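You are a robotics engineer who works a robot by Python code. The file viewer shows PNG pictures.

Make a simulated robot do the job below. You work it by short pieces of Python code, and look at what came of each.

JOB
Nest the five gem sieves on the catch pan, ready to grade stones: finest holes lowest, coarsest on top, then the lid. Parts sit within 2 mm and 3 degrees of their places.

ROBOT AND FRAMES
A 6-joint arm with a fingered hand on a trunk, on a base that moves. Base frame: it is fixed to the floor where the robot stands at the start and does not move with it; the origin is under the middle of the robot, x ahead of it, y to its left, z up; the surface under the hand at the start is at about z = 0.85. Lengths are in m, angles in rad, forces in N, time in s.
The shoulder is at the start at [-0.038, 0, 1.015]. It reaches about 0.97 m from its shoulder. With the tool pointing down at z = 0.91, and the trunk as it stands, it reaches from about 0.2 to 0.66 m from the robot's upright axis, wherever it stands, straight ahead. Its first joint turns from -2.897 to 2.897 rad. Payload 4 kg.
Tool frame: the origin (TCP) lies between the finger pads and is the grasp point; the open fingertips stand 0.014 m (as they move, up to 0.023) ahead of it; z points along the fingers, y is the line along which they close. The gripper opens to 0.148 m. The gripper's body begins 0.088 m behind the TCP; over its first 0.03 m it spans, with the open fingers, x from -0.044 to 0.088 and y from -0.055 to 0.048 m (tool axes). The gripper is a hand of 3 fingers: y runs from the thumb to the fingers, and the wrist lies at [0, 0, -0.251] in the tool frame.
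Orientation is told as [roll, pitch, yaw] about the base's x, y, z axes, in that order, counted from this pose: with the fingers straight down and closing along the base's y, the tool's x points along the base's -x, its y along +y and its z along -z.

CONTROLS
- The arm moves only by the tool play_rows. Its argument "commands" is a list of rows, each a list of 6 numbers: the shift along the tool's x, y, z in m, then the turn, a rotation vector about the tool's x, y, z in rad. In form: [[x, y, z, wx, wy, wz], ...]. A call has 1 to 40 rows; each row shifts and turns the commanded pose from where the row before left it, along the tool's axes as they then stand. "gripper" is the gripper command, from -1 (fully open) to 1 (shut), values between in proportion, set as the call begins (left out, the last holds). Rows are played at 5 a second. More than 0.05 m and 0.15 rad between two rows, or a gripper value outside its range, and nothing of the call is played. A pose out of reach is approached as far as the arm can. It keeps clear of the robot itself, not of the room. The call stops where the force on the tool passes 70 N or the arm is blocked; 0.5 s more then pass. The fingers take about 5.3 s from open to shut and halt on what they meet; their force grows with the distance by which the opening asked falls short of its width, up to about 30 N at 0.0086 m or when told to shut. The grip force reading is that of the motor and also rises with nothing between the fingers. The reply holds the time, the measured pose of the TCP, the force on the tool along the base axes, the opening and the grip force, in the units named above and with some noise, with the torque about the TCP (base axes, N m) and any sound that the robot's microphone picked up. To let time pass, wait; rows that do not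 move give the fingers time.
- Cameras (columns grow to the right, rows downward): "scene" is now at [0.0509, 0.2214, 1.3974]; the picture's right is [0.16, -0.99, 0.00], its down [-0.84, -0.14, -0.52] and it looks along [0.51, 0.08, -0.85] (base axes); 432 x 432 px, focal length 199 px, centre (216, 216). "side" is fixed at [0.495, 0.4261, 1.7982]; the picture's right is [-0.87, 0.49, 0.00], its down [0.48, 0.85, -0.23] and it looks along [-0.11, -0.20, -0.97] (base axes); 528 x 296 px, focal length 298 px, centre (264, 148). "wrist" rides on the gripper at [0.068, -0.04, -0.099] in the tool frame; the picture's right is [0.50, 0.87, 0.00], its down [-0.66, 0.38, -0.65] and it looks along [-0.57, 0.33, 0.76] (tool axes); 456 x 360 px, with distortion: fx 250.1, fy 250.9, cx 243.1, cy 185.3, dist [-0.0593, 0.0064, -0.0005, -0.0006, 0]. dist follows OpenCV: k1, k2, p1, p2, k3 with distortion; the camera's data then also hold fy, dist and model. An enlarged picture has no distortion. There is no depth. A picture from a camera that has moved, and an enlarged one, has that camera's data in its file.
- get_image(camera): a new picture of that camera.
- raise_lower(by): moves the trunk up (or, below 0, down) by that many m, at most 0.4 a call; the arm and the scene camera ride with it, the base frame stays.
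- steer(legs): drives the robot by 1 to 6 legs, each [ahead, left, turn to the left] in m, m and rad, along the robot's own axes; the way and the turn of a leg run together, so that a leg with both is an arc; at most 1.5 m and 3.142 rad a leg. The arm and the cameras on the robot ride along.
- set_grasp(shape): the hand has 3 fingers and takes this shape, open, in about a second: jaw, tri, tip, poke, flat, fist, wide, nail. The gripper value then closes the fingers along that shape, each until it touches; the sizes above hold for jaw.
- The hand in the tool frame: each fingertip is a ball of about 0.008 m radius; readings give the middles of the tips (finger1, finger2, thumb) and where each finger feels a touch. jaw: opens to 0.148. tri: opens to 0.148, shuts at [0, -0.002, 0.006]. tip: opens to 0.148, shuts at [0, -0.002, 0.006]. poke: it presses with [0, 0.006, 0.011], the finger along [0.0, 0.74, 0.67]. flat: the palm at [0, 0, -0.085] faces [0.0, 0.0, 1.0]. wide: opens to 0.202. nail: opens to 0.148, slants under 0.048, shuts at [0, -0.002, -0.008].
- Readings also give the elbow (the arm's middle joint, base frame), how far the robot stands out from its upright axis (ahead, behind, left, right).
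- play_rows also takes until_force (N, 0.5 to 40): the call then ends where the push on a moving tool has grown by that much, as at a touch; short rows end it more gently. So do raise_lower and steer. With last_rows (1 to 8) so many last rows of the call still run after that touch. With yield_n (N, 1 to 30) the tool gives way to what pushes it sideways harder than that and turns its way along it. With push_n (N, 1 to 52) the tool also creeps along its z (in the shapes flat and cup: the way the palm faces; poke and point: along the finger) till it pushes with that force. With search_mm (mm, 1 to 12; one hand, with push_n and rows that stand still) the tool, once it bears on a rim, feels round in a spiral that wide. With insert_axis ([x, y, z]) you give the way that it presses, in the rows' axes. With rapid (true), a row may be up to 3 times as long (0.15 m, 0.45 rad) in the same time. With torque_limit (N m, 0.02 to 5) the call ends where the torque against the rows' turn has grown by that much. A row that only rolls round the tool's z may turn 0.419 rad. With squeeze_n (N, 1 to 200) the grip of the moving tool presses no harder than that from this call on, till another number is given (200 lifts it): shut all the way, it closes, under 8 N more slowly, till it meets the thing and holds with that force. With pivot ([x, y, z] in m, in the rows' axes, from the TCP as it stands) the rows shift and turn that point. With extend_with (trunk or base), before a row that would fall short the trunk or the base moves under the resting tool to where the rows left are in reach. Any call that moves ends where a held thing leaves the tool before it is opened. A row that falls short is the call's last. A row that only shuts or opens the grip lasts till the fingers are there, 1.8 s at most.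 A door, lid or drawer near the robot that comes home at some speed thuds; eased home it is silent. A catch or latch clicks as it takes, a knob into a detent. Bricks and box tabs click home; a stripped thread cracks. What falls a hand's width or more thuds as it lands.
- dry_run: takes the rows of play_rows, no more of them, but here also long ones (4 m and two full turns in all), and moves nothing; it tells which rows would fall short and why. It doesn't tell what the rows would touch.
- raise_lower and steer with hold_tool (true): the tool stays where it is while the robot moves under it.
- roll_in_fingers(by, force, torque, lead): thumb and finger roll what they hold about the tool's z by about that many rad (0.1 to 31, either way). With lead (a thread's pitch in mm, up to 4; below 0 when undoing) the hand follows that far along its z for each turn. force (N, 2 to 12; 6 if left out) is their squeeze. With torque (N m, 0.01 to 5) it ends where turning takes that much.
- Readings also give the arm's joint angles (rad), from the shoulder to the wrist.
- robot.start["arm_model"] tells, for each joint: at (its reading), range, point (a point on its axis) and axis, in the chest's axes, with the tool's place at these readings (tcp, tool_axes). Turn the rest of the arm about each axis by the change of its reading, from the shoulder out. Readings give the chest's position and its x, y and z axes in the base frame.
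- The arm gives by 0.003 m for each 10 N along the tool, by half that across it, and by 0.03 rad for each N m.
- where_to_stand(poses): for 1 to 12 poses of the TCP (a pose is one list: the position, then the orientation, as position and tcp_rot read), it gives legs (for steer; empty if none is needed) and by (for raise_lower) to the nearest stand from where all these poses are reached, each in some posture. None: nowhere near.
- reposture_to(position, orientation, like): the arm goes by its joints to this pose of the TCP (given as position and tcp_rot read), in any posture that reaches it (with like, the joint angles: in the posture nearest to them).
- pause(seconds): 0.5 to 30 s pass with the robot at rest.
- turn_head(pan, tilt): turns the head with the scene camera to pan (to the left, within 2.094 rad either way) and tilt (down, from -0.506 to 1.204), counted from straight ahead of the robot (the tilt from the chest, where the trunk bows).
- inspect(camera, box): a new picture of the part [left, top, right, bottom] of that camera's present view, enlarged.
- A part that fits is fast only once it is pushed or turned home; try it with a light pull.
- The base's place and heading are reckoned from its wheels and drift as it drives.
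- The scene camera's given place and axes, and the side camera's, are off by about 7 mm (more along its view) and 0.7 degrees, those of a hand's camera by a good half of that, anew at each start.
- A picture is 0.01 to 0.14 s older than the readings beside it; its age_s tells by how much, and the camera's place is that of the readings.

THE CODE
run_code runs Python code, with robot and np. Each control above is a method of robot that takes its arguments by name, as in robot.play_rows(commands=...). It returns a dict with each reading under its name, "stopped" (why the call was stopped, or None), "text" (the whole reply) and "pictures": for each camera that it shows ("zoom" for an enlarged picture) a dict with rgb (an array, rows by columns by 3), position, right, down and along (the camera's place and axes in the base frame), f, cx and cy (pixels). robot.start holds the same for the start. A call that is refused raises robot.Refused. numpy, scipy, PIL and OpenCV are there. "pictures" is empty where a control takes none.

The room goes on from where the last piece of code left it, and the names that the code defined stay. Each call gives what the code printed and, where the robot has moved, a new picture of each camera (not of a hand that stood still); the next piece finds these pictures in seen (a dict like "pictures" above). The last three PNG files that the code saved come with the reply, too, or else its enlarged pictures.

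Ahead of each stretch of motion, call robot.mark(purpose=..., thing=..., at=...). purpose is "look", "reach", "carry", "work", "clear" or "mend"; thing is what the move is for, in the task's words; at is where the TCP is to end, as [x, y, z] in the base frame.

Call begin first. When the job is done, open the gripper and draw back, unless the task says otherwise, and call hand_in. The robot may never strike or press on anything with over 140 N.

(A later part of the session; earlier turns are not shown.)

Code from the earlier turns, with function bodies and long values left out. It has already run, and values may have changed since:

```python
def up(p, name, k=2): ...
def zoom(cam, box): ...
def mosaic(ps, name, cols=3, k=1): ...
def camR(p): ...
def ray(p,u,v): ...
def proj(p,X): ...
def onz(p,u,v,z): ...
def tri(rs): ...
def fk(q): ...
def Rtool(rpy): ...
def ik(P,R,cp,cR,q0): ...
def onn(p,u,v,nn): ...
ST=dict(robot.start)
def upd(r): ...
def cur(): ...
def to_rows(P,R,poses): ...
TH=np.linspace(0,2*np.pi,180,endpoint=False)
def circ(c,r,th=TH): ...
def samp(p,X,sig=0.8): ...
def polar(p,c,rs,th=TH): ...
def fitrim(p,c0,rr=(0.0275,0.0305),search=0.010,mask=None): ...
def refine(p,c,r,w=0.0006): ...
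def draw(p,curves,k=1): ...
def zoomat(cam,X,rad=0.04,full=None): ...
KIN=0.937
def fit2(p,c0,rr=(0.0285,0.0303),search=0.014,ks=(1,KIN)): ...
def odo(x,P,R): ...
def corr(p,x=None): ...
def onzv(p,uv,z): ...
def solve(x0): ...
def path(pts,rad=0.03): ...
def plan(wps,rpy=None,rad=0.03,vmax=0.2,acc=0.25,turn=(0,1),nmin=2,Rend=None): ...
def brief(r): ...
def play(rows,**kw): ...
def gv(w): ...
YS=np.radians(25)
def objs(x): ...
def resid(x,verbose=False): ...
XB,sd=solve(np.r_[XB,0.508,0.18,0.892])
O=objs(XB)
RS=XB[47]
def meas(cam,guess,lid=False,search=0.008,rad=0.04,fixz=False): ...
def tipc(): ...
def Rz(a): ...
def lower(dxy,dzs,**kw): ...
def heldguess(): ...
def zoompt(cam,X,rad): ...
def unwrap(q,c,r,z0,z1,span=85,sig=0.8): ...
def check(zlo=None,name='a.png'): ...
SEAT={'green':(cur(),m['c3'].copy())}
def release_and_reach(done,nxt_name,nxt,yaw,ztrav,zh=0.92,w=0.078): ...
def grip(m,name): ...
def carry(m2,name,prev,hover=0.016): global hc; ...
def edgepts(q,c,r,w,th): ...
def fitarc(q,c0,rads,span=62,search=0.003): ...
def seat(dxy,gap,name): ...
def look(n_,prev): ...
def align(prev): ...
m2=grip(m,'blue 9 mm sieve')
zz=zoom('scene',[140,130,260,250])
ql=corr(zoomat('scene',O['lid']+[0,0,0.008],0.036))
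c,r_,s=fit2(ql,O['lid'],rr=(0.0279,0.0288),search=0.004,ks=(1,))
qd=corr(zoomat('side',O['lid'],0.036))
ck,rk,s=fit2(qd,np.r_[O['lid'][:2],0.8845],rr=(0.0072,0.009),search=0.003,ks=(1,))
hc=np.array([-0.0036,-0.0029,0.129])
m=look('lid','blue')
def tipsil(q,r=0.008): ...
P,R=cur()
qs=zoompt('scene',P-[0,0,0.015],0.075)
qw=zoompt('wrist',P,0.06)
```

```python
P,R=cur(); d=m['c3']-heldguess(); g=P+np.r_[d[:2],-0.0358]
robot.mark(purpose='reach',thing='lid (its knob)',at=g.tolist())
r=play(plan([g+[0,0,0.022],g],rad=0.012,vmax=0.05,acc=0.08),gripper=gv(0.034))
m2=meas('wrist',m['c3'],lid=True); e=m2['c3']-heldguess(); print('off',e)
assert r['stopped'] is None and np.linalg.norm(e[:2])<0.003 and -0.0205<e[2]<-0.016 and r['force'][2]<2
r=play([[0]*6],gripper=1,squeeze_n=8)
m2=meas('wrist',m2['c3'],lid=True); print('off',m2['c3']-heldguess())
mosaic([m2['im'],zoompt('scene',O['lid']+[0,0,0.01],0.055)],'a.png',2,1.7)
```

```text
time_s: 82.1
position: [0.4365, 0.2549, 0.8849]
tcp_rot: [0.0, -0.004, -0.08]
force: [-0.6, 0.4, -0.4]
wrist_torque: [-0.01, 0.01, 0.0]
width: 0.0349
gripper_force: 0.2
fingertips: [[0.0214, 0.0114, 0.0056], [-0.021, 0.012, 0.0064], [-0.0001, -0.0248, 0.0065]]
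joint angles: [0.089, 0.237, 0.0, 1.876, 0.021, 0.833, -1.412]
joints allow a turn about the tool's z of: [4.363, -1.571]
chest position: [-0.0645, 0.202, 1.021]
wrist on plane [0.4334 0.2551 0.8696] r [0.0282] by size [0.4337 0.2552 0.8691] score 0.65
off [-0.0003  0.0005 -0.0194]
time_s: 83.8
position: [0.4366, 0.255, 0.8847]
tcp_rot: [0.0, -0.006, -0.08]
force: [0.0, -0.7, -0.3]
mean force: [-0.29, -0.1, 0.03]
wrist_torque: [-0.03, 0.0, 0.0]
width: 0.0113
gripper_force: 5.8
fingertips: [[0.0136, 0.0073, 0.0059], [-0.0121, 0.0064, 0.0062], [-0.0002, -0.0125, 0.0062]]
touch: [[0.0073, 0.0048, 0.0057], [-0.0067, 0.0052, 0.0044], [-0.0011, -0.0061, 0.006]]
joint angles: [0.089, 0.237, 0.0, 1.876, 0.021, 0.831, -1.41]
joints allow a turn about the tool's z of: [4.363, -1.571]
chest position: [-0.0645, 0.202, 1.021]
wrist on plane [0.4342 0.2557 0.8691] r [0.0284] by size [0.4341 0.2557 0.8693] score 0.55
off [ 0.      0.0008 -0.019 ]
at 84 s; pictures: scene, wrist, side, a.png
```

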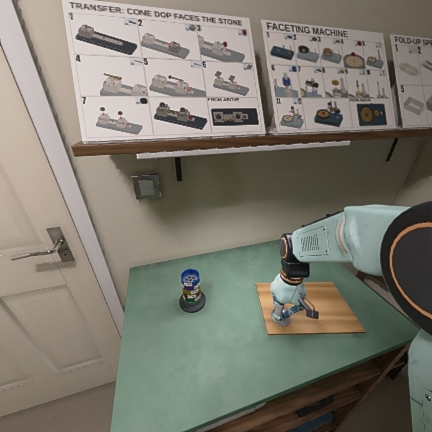

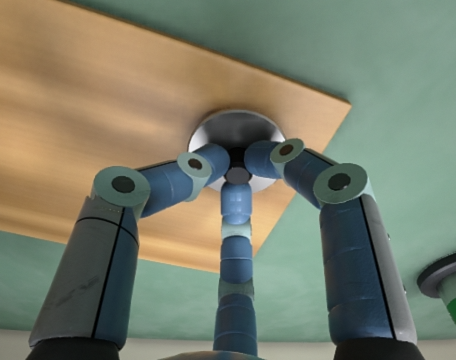

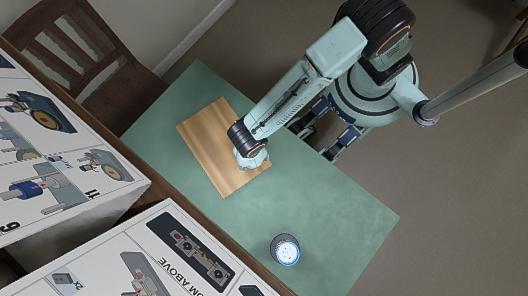

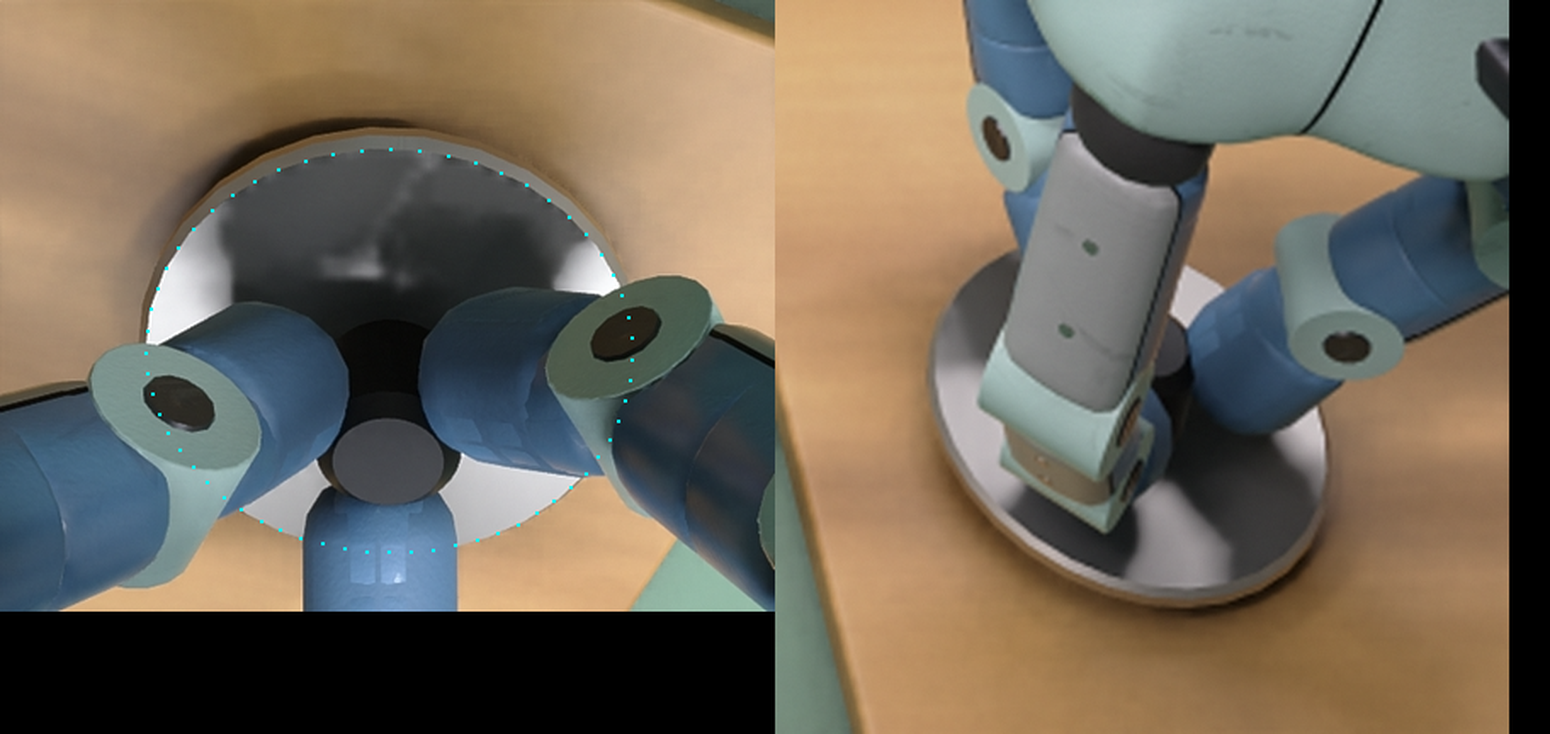

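```python
hc_new=(m2['c3']-m2['q']['position'])@camR(m2['q']); hc_lid0=hc_new.copy()
P,R=cur(); (Ps,_),cs_=SEAT['blue']; Rpl=Rz(YS-ST['tcp_rot'][2])@R
dh=Rpl@R.T@camR(m2['q'])@(hc_new-hc); hc=hc_new
t=Ps+[0,0,0.003]-dh; print(t)
robot.mark(purpose='carry',thing='lid onto the blue 9 mm sieve',at=t.tolist())
rows=plan([np.r_[P[:2],1.0],np.r_[t[:2],1.028],t+[0,0,0.015]],Rend=Rpl,rad=[(0.095,0.10),(0.06,0.018)],turn=(0.1,0.92))
r=play(rows)
m=meas('wrist',heldguess(),lid=True); print('in cam',(m['c3']-m['q']['position'])@camR(m['q']),hc_lid0)
q=corr(zoomat('wrist',cs_,0.04)); ca,s=fitarc(q,cs_,[RS,RS*KIN],span=75,search=0.004); print('stack',ca,s,'delta',ca-m['c3'])
mh=meas('scene',m['c3'],rad=0.05,lid=True)
for mm in (m2,m):
    print('knob top',fit2(mm['q'],mm['c3']+[0,0,0.016],rr=(0.0055,0.0066),search=0.002,ks=(1,))[0]-mm['c3'])
mosaic([m['im'],draw(q,[circ(ca,RS,TH[::3]),circ(ca,RS*KIN,TH[::3])]),mh['im']],'a.png',3,1.3)
```

```text
[0.4794 0.5394 0.9955]
time_s: 86.9
position: [0.4799, 0.5374, 1.01]
tcp_rot: [-0.004, 0.004, 0.434]
force: [0.1, 0.8, -1.0]
wrist_torque: [-0.01, 0.05, 0.07]
width: 0.0128
gripper_force: 8.0
fingertips: [[0.0129, 0.0068, 0.0045], [-0.0119, 0.0068, 0.0049], [0.0, -0.0125, 0.0047]]
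touch: [[0.0068, 0.0051, 0.0051], [-0.0064, 0.0044, 0.005], [-0.0001, -0.0063, 0.005]]
joint angles: [-0.428, 0.508, 0.0, 1.058, -0.084, 1.405, -1.389]
joints allow a turn about the tool's z of: [4.363, -1.571]
chest position: [-0.0645, 0.202, 1.021]
wrist on plane [0.4786 0.5368 0.9924] r [0.0287] by size [0.478  0.536  0.9939] score 0.39
in cam [-0.0027 -0.0162  0.1406] [-0.0028 -0.0151  0.1436]
stack [0.4796 0.5408 0.9758] 0.6166666666666667 delta [ 0.0016  0.0048 -0.0181]
scene on plane [0.4783 0.5386 0.9939] r [0.0294] by size [0.4621 0.5344 1.0102] score 0.43
knob top [-0.0001  0.0001  0.016 ]
knob top [0.0003 0.0014 0.016 ]
at 87 s; pictures: scene, wrist, side, a.png
```

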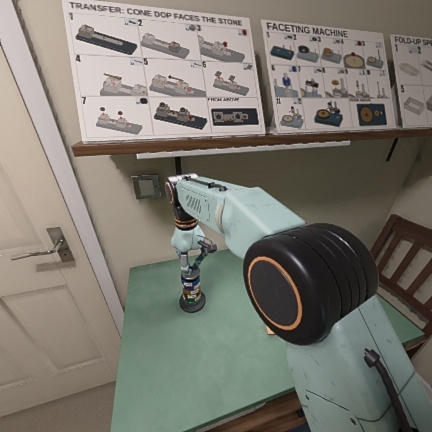

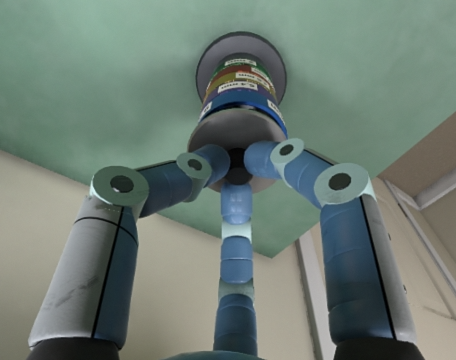

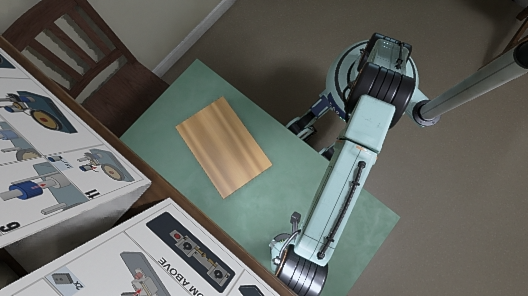

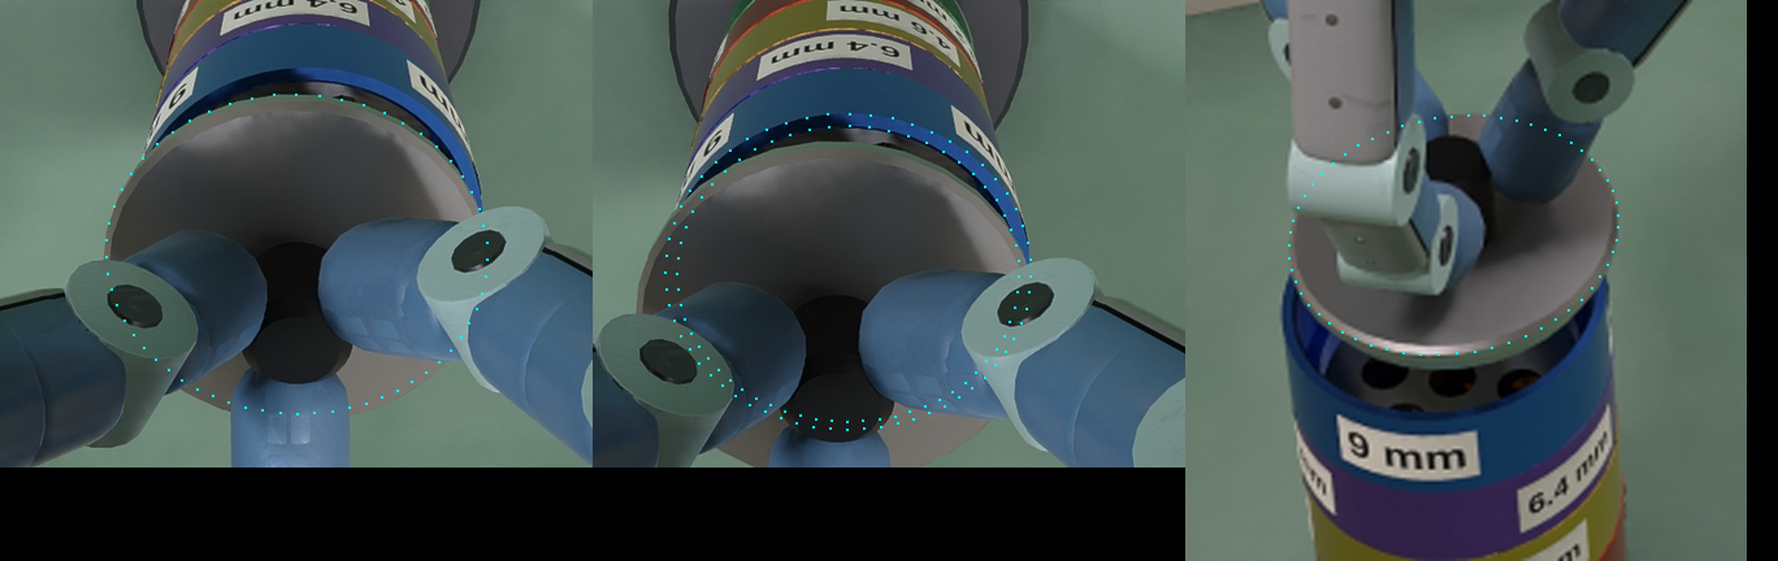

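```python
ql=m['q']; c0=heldguess(); best=[]
d=ql['position']-c0; a0=np.arctan2(d[1],d[0])
thn=a0+np.radians(np.linspace(-60,75,70)); thf=a0+np.pi+np.radians(np.r_[np.linspace(-45,-22,15),np.linspace(22,45,15)])
def sc(c):
    s=0
    for r_,dz,th in ((XB[48],0,np.r_[thn,thf]),(RS,-0.001,thn),(0.008,0.014,a0+np.pi+np.radians(np.linspace(-80,80,30)))):
        I=np.nan_to_num(polar(ql,c+[0,0,dz],np.array([r_-0.0002,r_+0.0002]),th)); s+=np.sqrt(np.minimum(np.linalg.norm(I[:,0]-I[:,1],axis=-1),15)).sum()
    return s
u=d/d[2]
for dz in np.arange(-0.002,0.0041,0.001):
    b=max((sc(c0+u*dz+[dx,dy,0]),tuple(c0+u*dz+[dx,dy,0])) for dx in np.arange(-0.0016,0.0017,0.0002) for dy in np.arange(-0.0016,0.0017,0.0002)); best.append(b); print(round(b[0]),np.array(b[1]))
cl=np.array(max(best)[1]); print('guess',c0,'lid',cl,'delta',ca-cl)
print('scene',fit2(mh['q'],cl,rr=(0.0283,0.0288),search=0.003,ks=(1,)))
mosaic([draw(ql,[circ(cl,XB[48],TH[::3]),circ(cl-[0,0,0.001],RS,TH[::3]),circ(cl+[0,0,0.016],0.006,TH[::9]),circ(cl,0.008,TH[::9])],3)],'a.png',1)
```

```text
592 [0.4803 0.5391 0.9904]
645 [0.4801 0.5387 0.9914]
682 [0.4799 0.5384 0.9924]
695 [0.4794 0.538  0.9934]
655 [0.4792 0.5376 0.9944]
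623 [0.4782 0.5363 0.9954]
642 [0.4776 0.5353 0.9964]
guess [0.4797 0.5382 0.9924] lid [0.4794 0.538  0.9934] delta [ 0.0002  0.0028 -0.0176]
scene (array([0.4799, 0.5391, 0.9934]), array([0.0285]), np.float64(0.5277777777777778))
at 87 s; pictures: a.png
```

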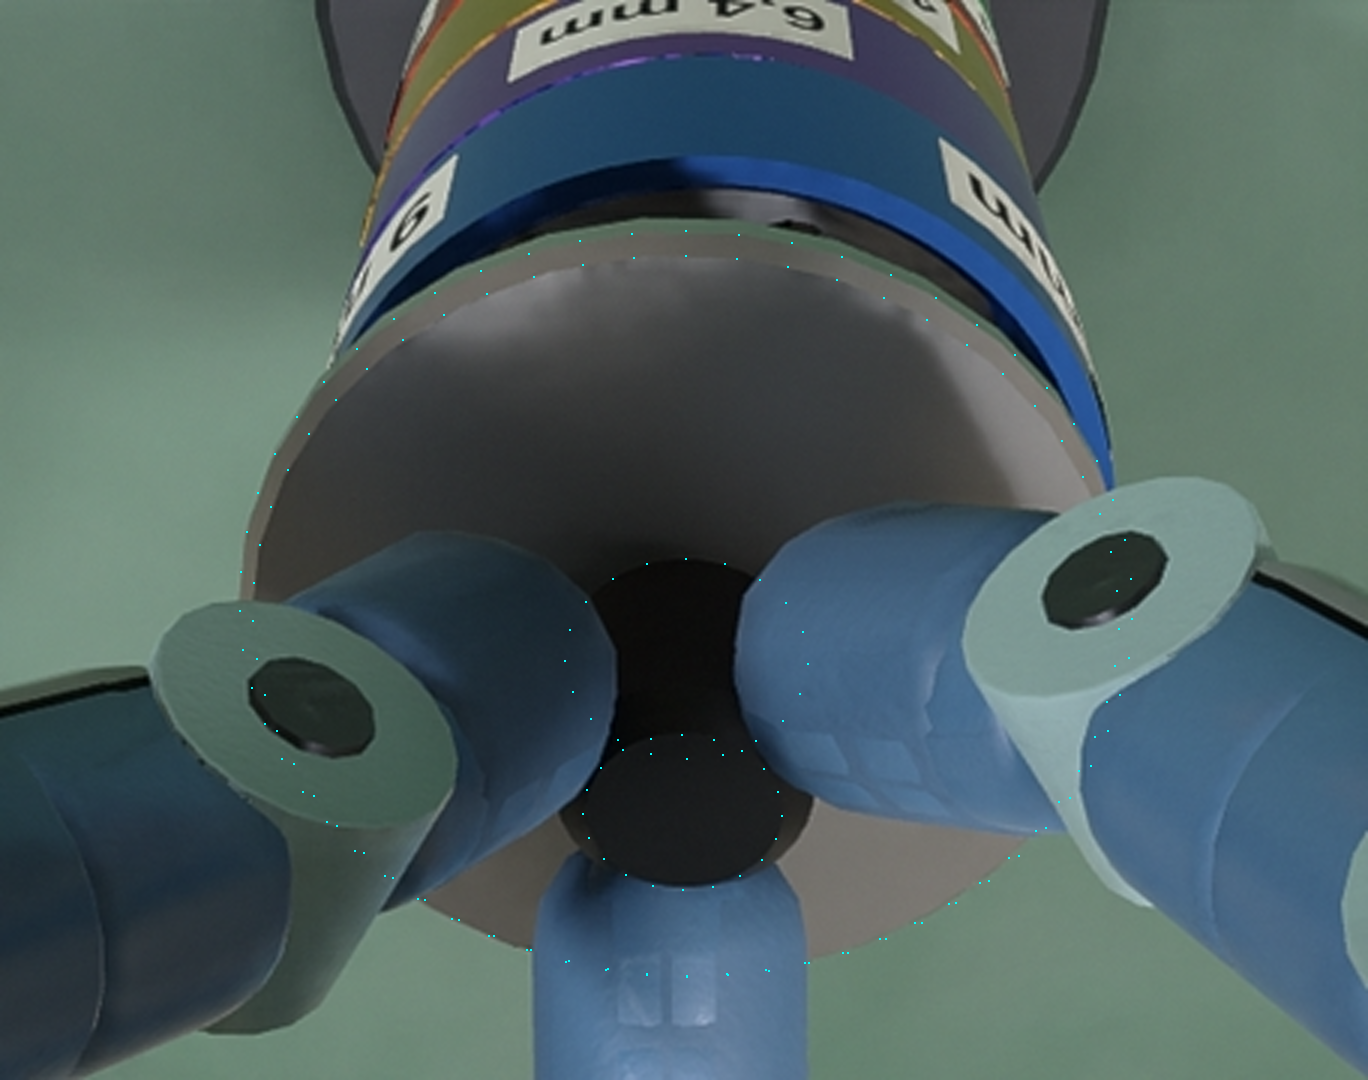

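```python
hc=(cl-ql['position'])@camR(ql)
r=lower([-0.0002,0.0024],[0.002,0.002,0.003,0.003,0.002],until_force=3)
if not r['stopped']:
    P,R=cur(); robot.mark(purpose='work',thing='press the lid home',at=(P-[0,0,0.0025]).tolist())
    r=lower([0,0],[0]*7,push_n=6)
c=heldguess(); print(c)
f=corr(dict(robot.get_image(camera='wrist')['pictures']['wrist'],cam='wrist')); d=f['position']-c; d[2]=0
qw=zoompt('wrist',c+d*0.1,0.038); qs=zoompt('scene',c-[0,0,0.005],0.038)
print('scene',fit2(qs,np.r_[c[:2],0.9787],rr=(0.0283,0.0288),search=0.003,ks=(1,)))
mosaic([qw,qs],'a.png',2,2)
```

```text
time_s: 88.4
position: [0.4803, 0.5404, 0.9989]
tcp_rot: [-0.002, 0.002, 0.434]
force: [-0.1, 0.8, -1.1]
wrist_torque: [0.06, 0.0, 0.0]
width: 0.0128
gripper_force: 5.6
fingertips: [[0.0129, 0.0068, 0.0045], [-0.0119, 0.0068, 0.0049], [0.0001, -0.012, 0.0067]]
touch: [[0.0069, 0.0052, 0.0049], [-0.0067, 0.0045, 0.0057], [-0.0007, -0.0058, 0.0061]]
joint angles: [-0.429, 0.515, 0.0, 1.077, -0.084, 1.379, -1.386]
joints allow a turn about the tool's z of: [4.363, -1.571]
chest position: [-0.0645, 0.202, 1.021]
time_s: 90.0
position: [0.4794, 0.5393, 0.9951]
tcp_rot: [-0.002, 0.001, 0.435]
force: [0.9, 0.4, 3.9]
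mean force: [0.2, 0.26, 3.22]
wrist_torque: [0.0, 0.02, 0.0]
width: 0.0136
gripper_force: 8.3
fingertips: [[0.0115, 0.0072, 0.0055], [-0.0119, 0.0068, 0.0049], [0.0001, -0.0123, 0.0048]]
touch: [[0.0073, 0.0055, 0.0041], [-0.0072, 0.0047, 0.004], [0.0001, -0.0061, 0.0054]]
joint angles: [-0.429, 0.517, 0.0, 1.089, -0.084, 1.365, -1.384]
joints allow a turn about the tool's z of: [4.363, -1.571]
chest position: [-0.0647, 0.2018, 1.021]
[0.4787 0.5409 0.9786]
scene (array([0.4805, 0.5419, 0.9787]), array([0.0285]), np.float64(0.5166666666666667))
at 90 s; pictures: scene, wrist, side, a.png
```

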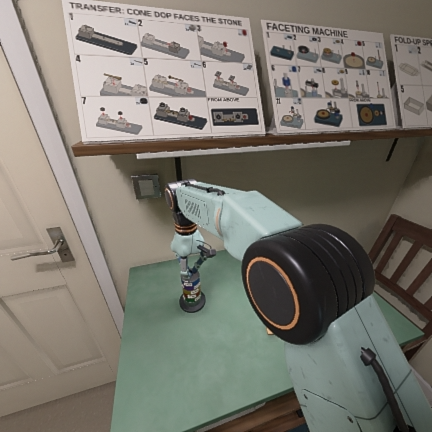

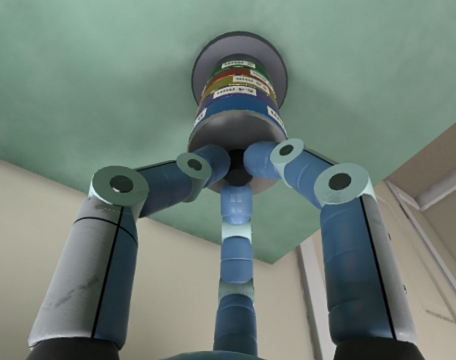

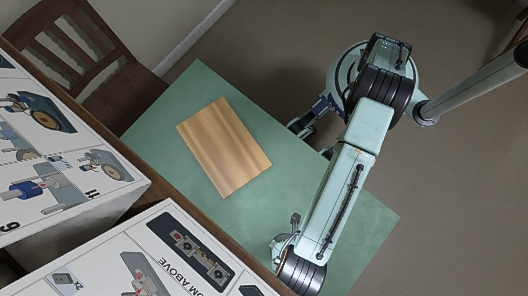

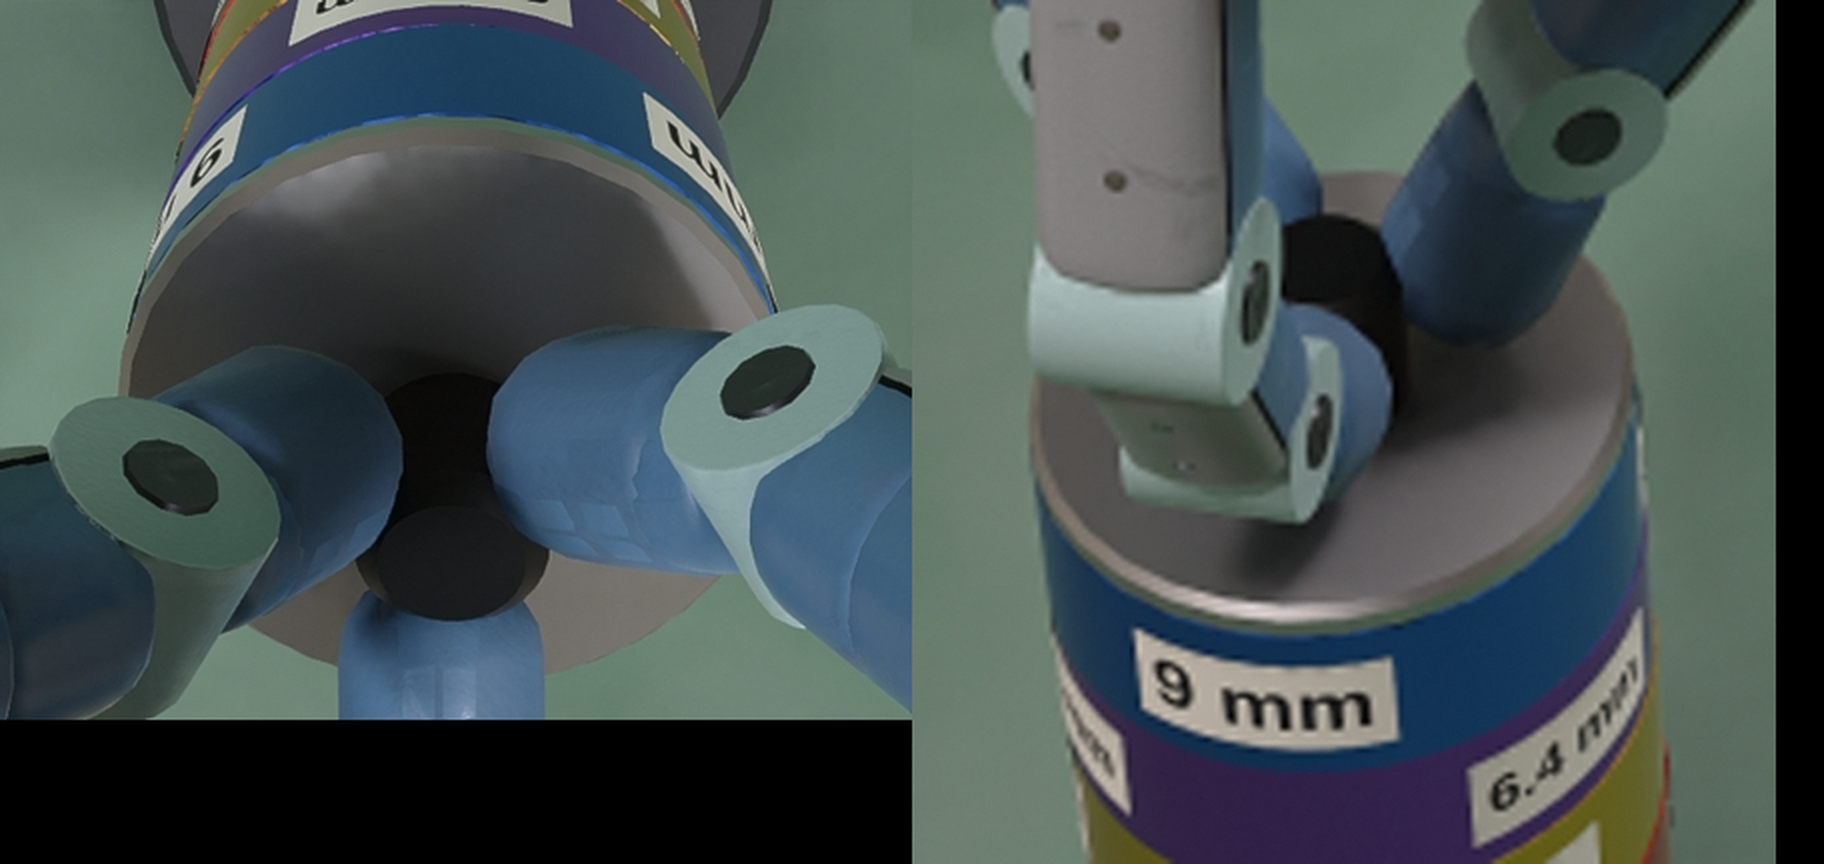

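```python
robot.mark(purpose='clear',thing='lid and nested sieves',at=[0.38,0.28,1.07])
r=play([[0]*6],gripper=gv(0.04)); assert ST['width']>0.03
P,R=cur()
r=play(plan([np.r_[P[:2],1.028],[0.38,0.28,1.07]],[0,0,0],rad=[(0.02,0.04)],turn=(0.15,1)),gripper=gv(0.11))
top=np.array([0.479,0.541,0.9787])
md=meas('side',top,lid=True,rad=0.055,search=0.004); ms=meas('scene',top,lid=True,rad=0.05,search=0.004)
cd_=fit2(md['q'],top,rr=(0.0283,0.0287),search=0.003,ks=(1,)); cs2=fit2(ms['q'],top,rr=(0.0283,0.0288),search=0.003,ks=(1,)); print(cd_,cs2)
print('knob top',fit2(md['q'],cd_[0]+[0,0,0.016],rr=(0.0055,0.0066),search=0.002,ks=(1,)))
print('pan foot now',fit2(corr(zoomat('side',np.r_[O['pan'][:2],0.861],0.06)),np.r_[O['pan'][:2],0.861],rr=(0.0425,0.0434),search=0.003,ks=(1,)))
full=zoompt('scene',np.array([0.479,0.541,0.925]),0.095)
mosaic([full,md['im']],'a.png',2,2)
```

```text
time_s: 92.0
position: [0.4793, 0.5392, 0.9955]
tcp_rot: [-0.002, 0.002, 0.435]
force: [0.4, -0.1, 0.3]
mean force: [0.01, 0.0, 0.13]
wrist_torque: [0.01, 0.01, 0.01]
width: 0.0416
gripper_force: 0.1
fingertips: [[0.0235, 0.0137, 0.0055], [-0.0236, 0.0143, 0.0052], [-0.0001, -0.0273, 0.0065]]
joint angles: [-0.429, 0.515, 0.0, 1.087, -0.084, 1.367, -1.386]
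joints allow a turn about the tool's z of: [4.363, -1.571]
chest position: [-0.0645, 0.202, 1.021]
time_s: 94.9
position: [0.3811, 0.2827, 1.0646]
tcp_rot: [-0.002, -0.002, 0.001]
force: [0.1, -0.1, 0.3]
wrist_torque: [-0.03, 0.03, 0.03]
width: 0.1077
gripper_force: 0.0
fingertips: [[0.0541, 0.0318, 0.0054], [-0.0538, 0.0311, 0.0054], [0.0002, -0.063, 0.0065]]
joint angles: [0.003, -0.075, 0.0, 1.758, 0.0, 1.265, -1.395]
joints allow a turn about the tool's z of: [4.363, -1.571]
chest position: [-0.0645, 0.202, 1.021]
side on plane [0.479  0.5412 0.9787] r [0.0284] by size [0.479  0.5409 0.981 ] score 0.94
scene on plane [0.4801 0.5418 0.9787] r [0.0285] by size [0.4781 0.5412 0.9808] score 0.86
(array([0.479 , 0.5412, 0.9787]), array([0.0284]), np.float64(0.9388888888888889)) (array([0.4801, 0.5418, 0.9787]), array([0.0285]), np.float64(0.8666666666666667))
knob top (array([0.4789, 0.5412, 0.9947]), array([0.006]), np.float64(0.9611111111111111))
pan foot now (array([0.4787, 0.5407, 0.861 ]), array([0.0429]), np.float64(0.6611111111111111))
at 95 s; pictures: scene, wrist, side
```

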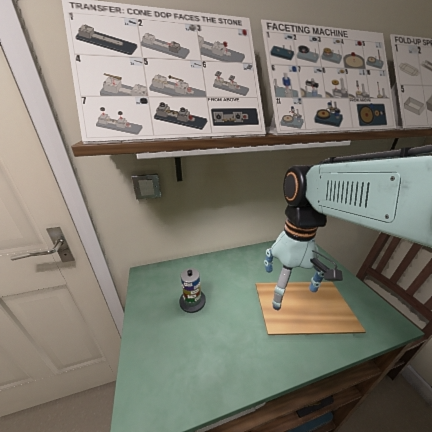

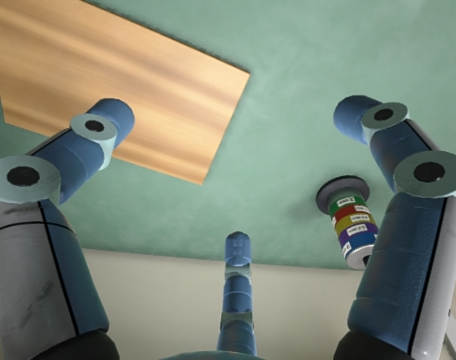

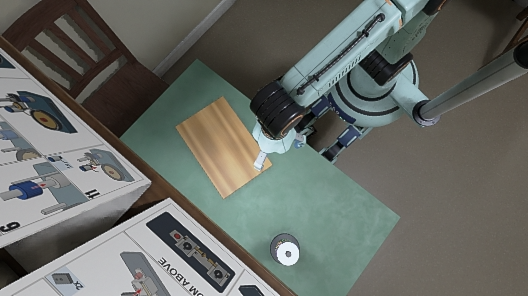

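```python
fw=zoom('wrist',[290,170,420,275]); full=zoompt('scene',np.array([0.479,0.541,0.925]),0.095)
mosaic([full,np.ascontiguousarray(fw['rgb'][::-1,::-1])],'final.png',2,2)
```

```text
at 95 s; pictures: final.png
```

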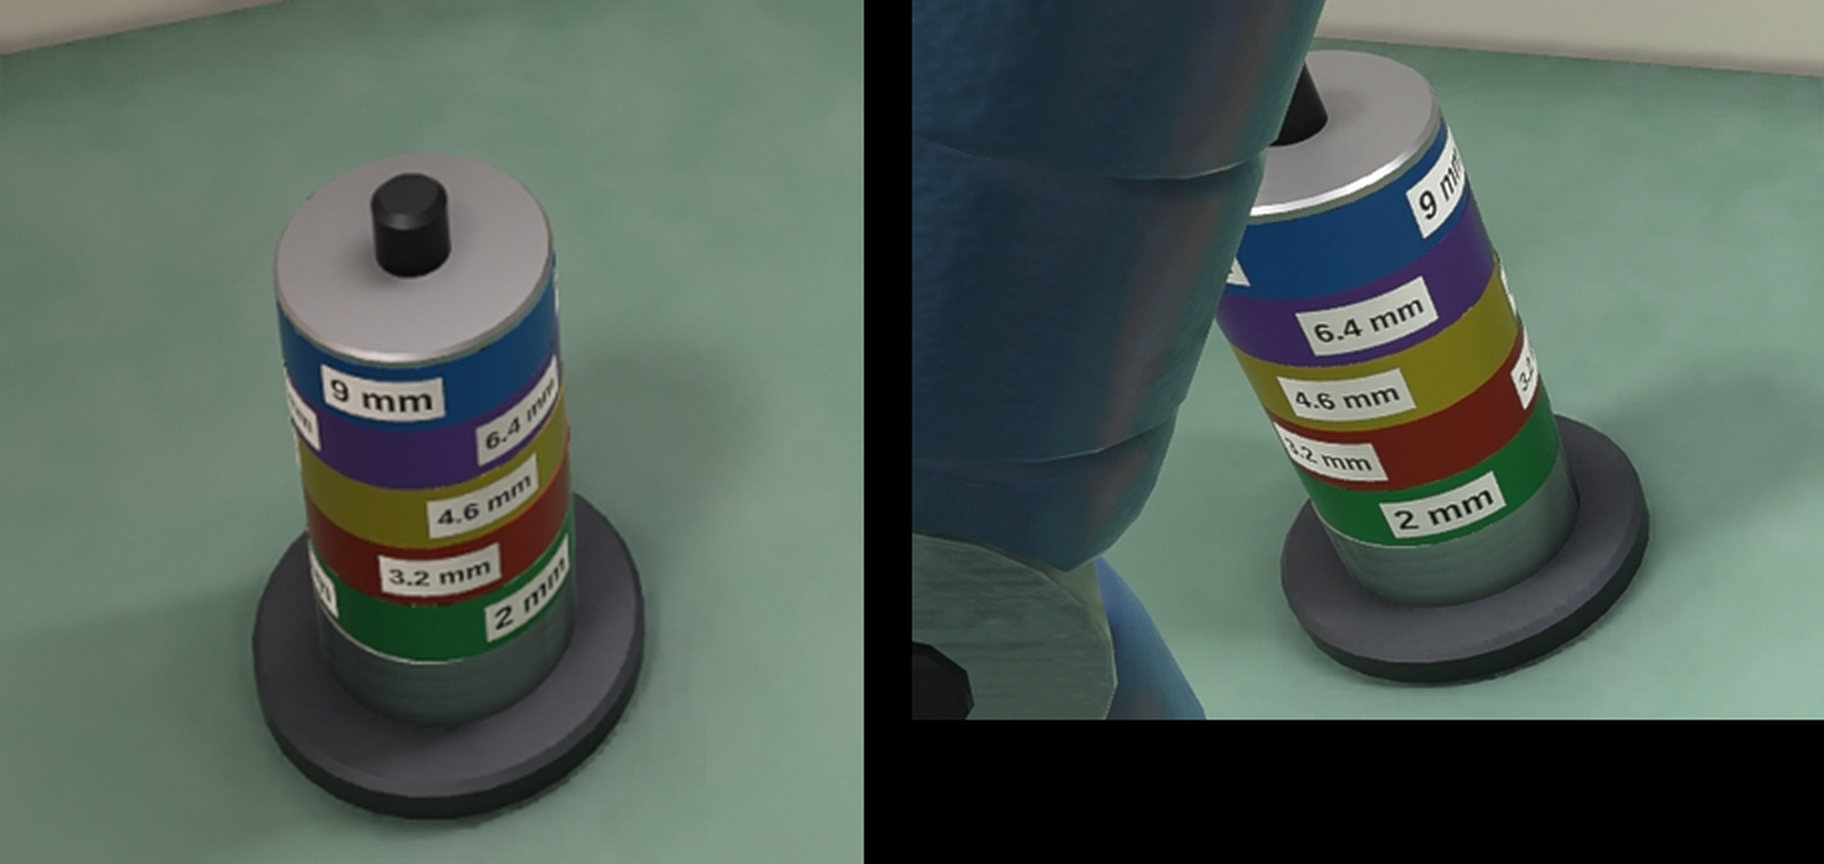

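Request:
hand_in()

```text
Handed in.
```

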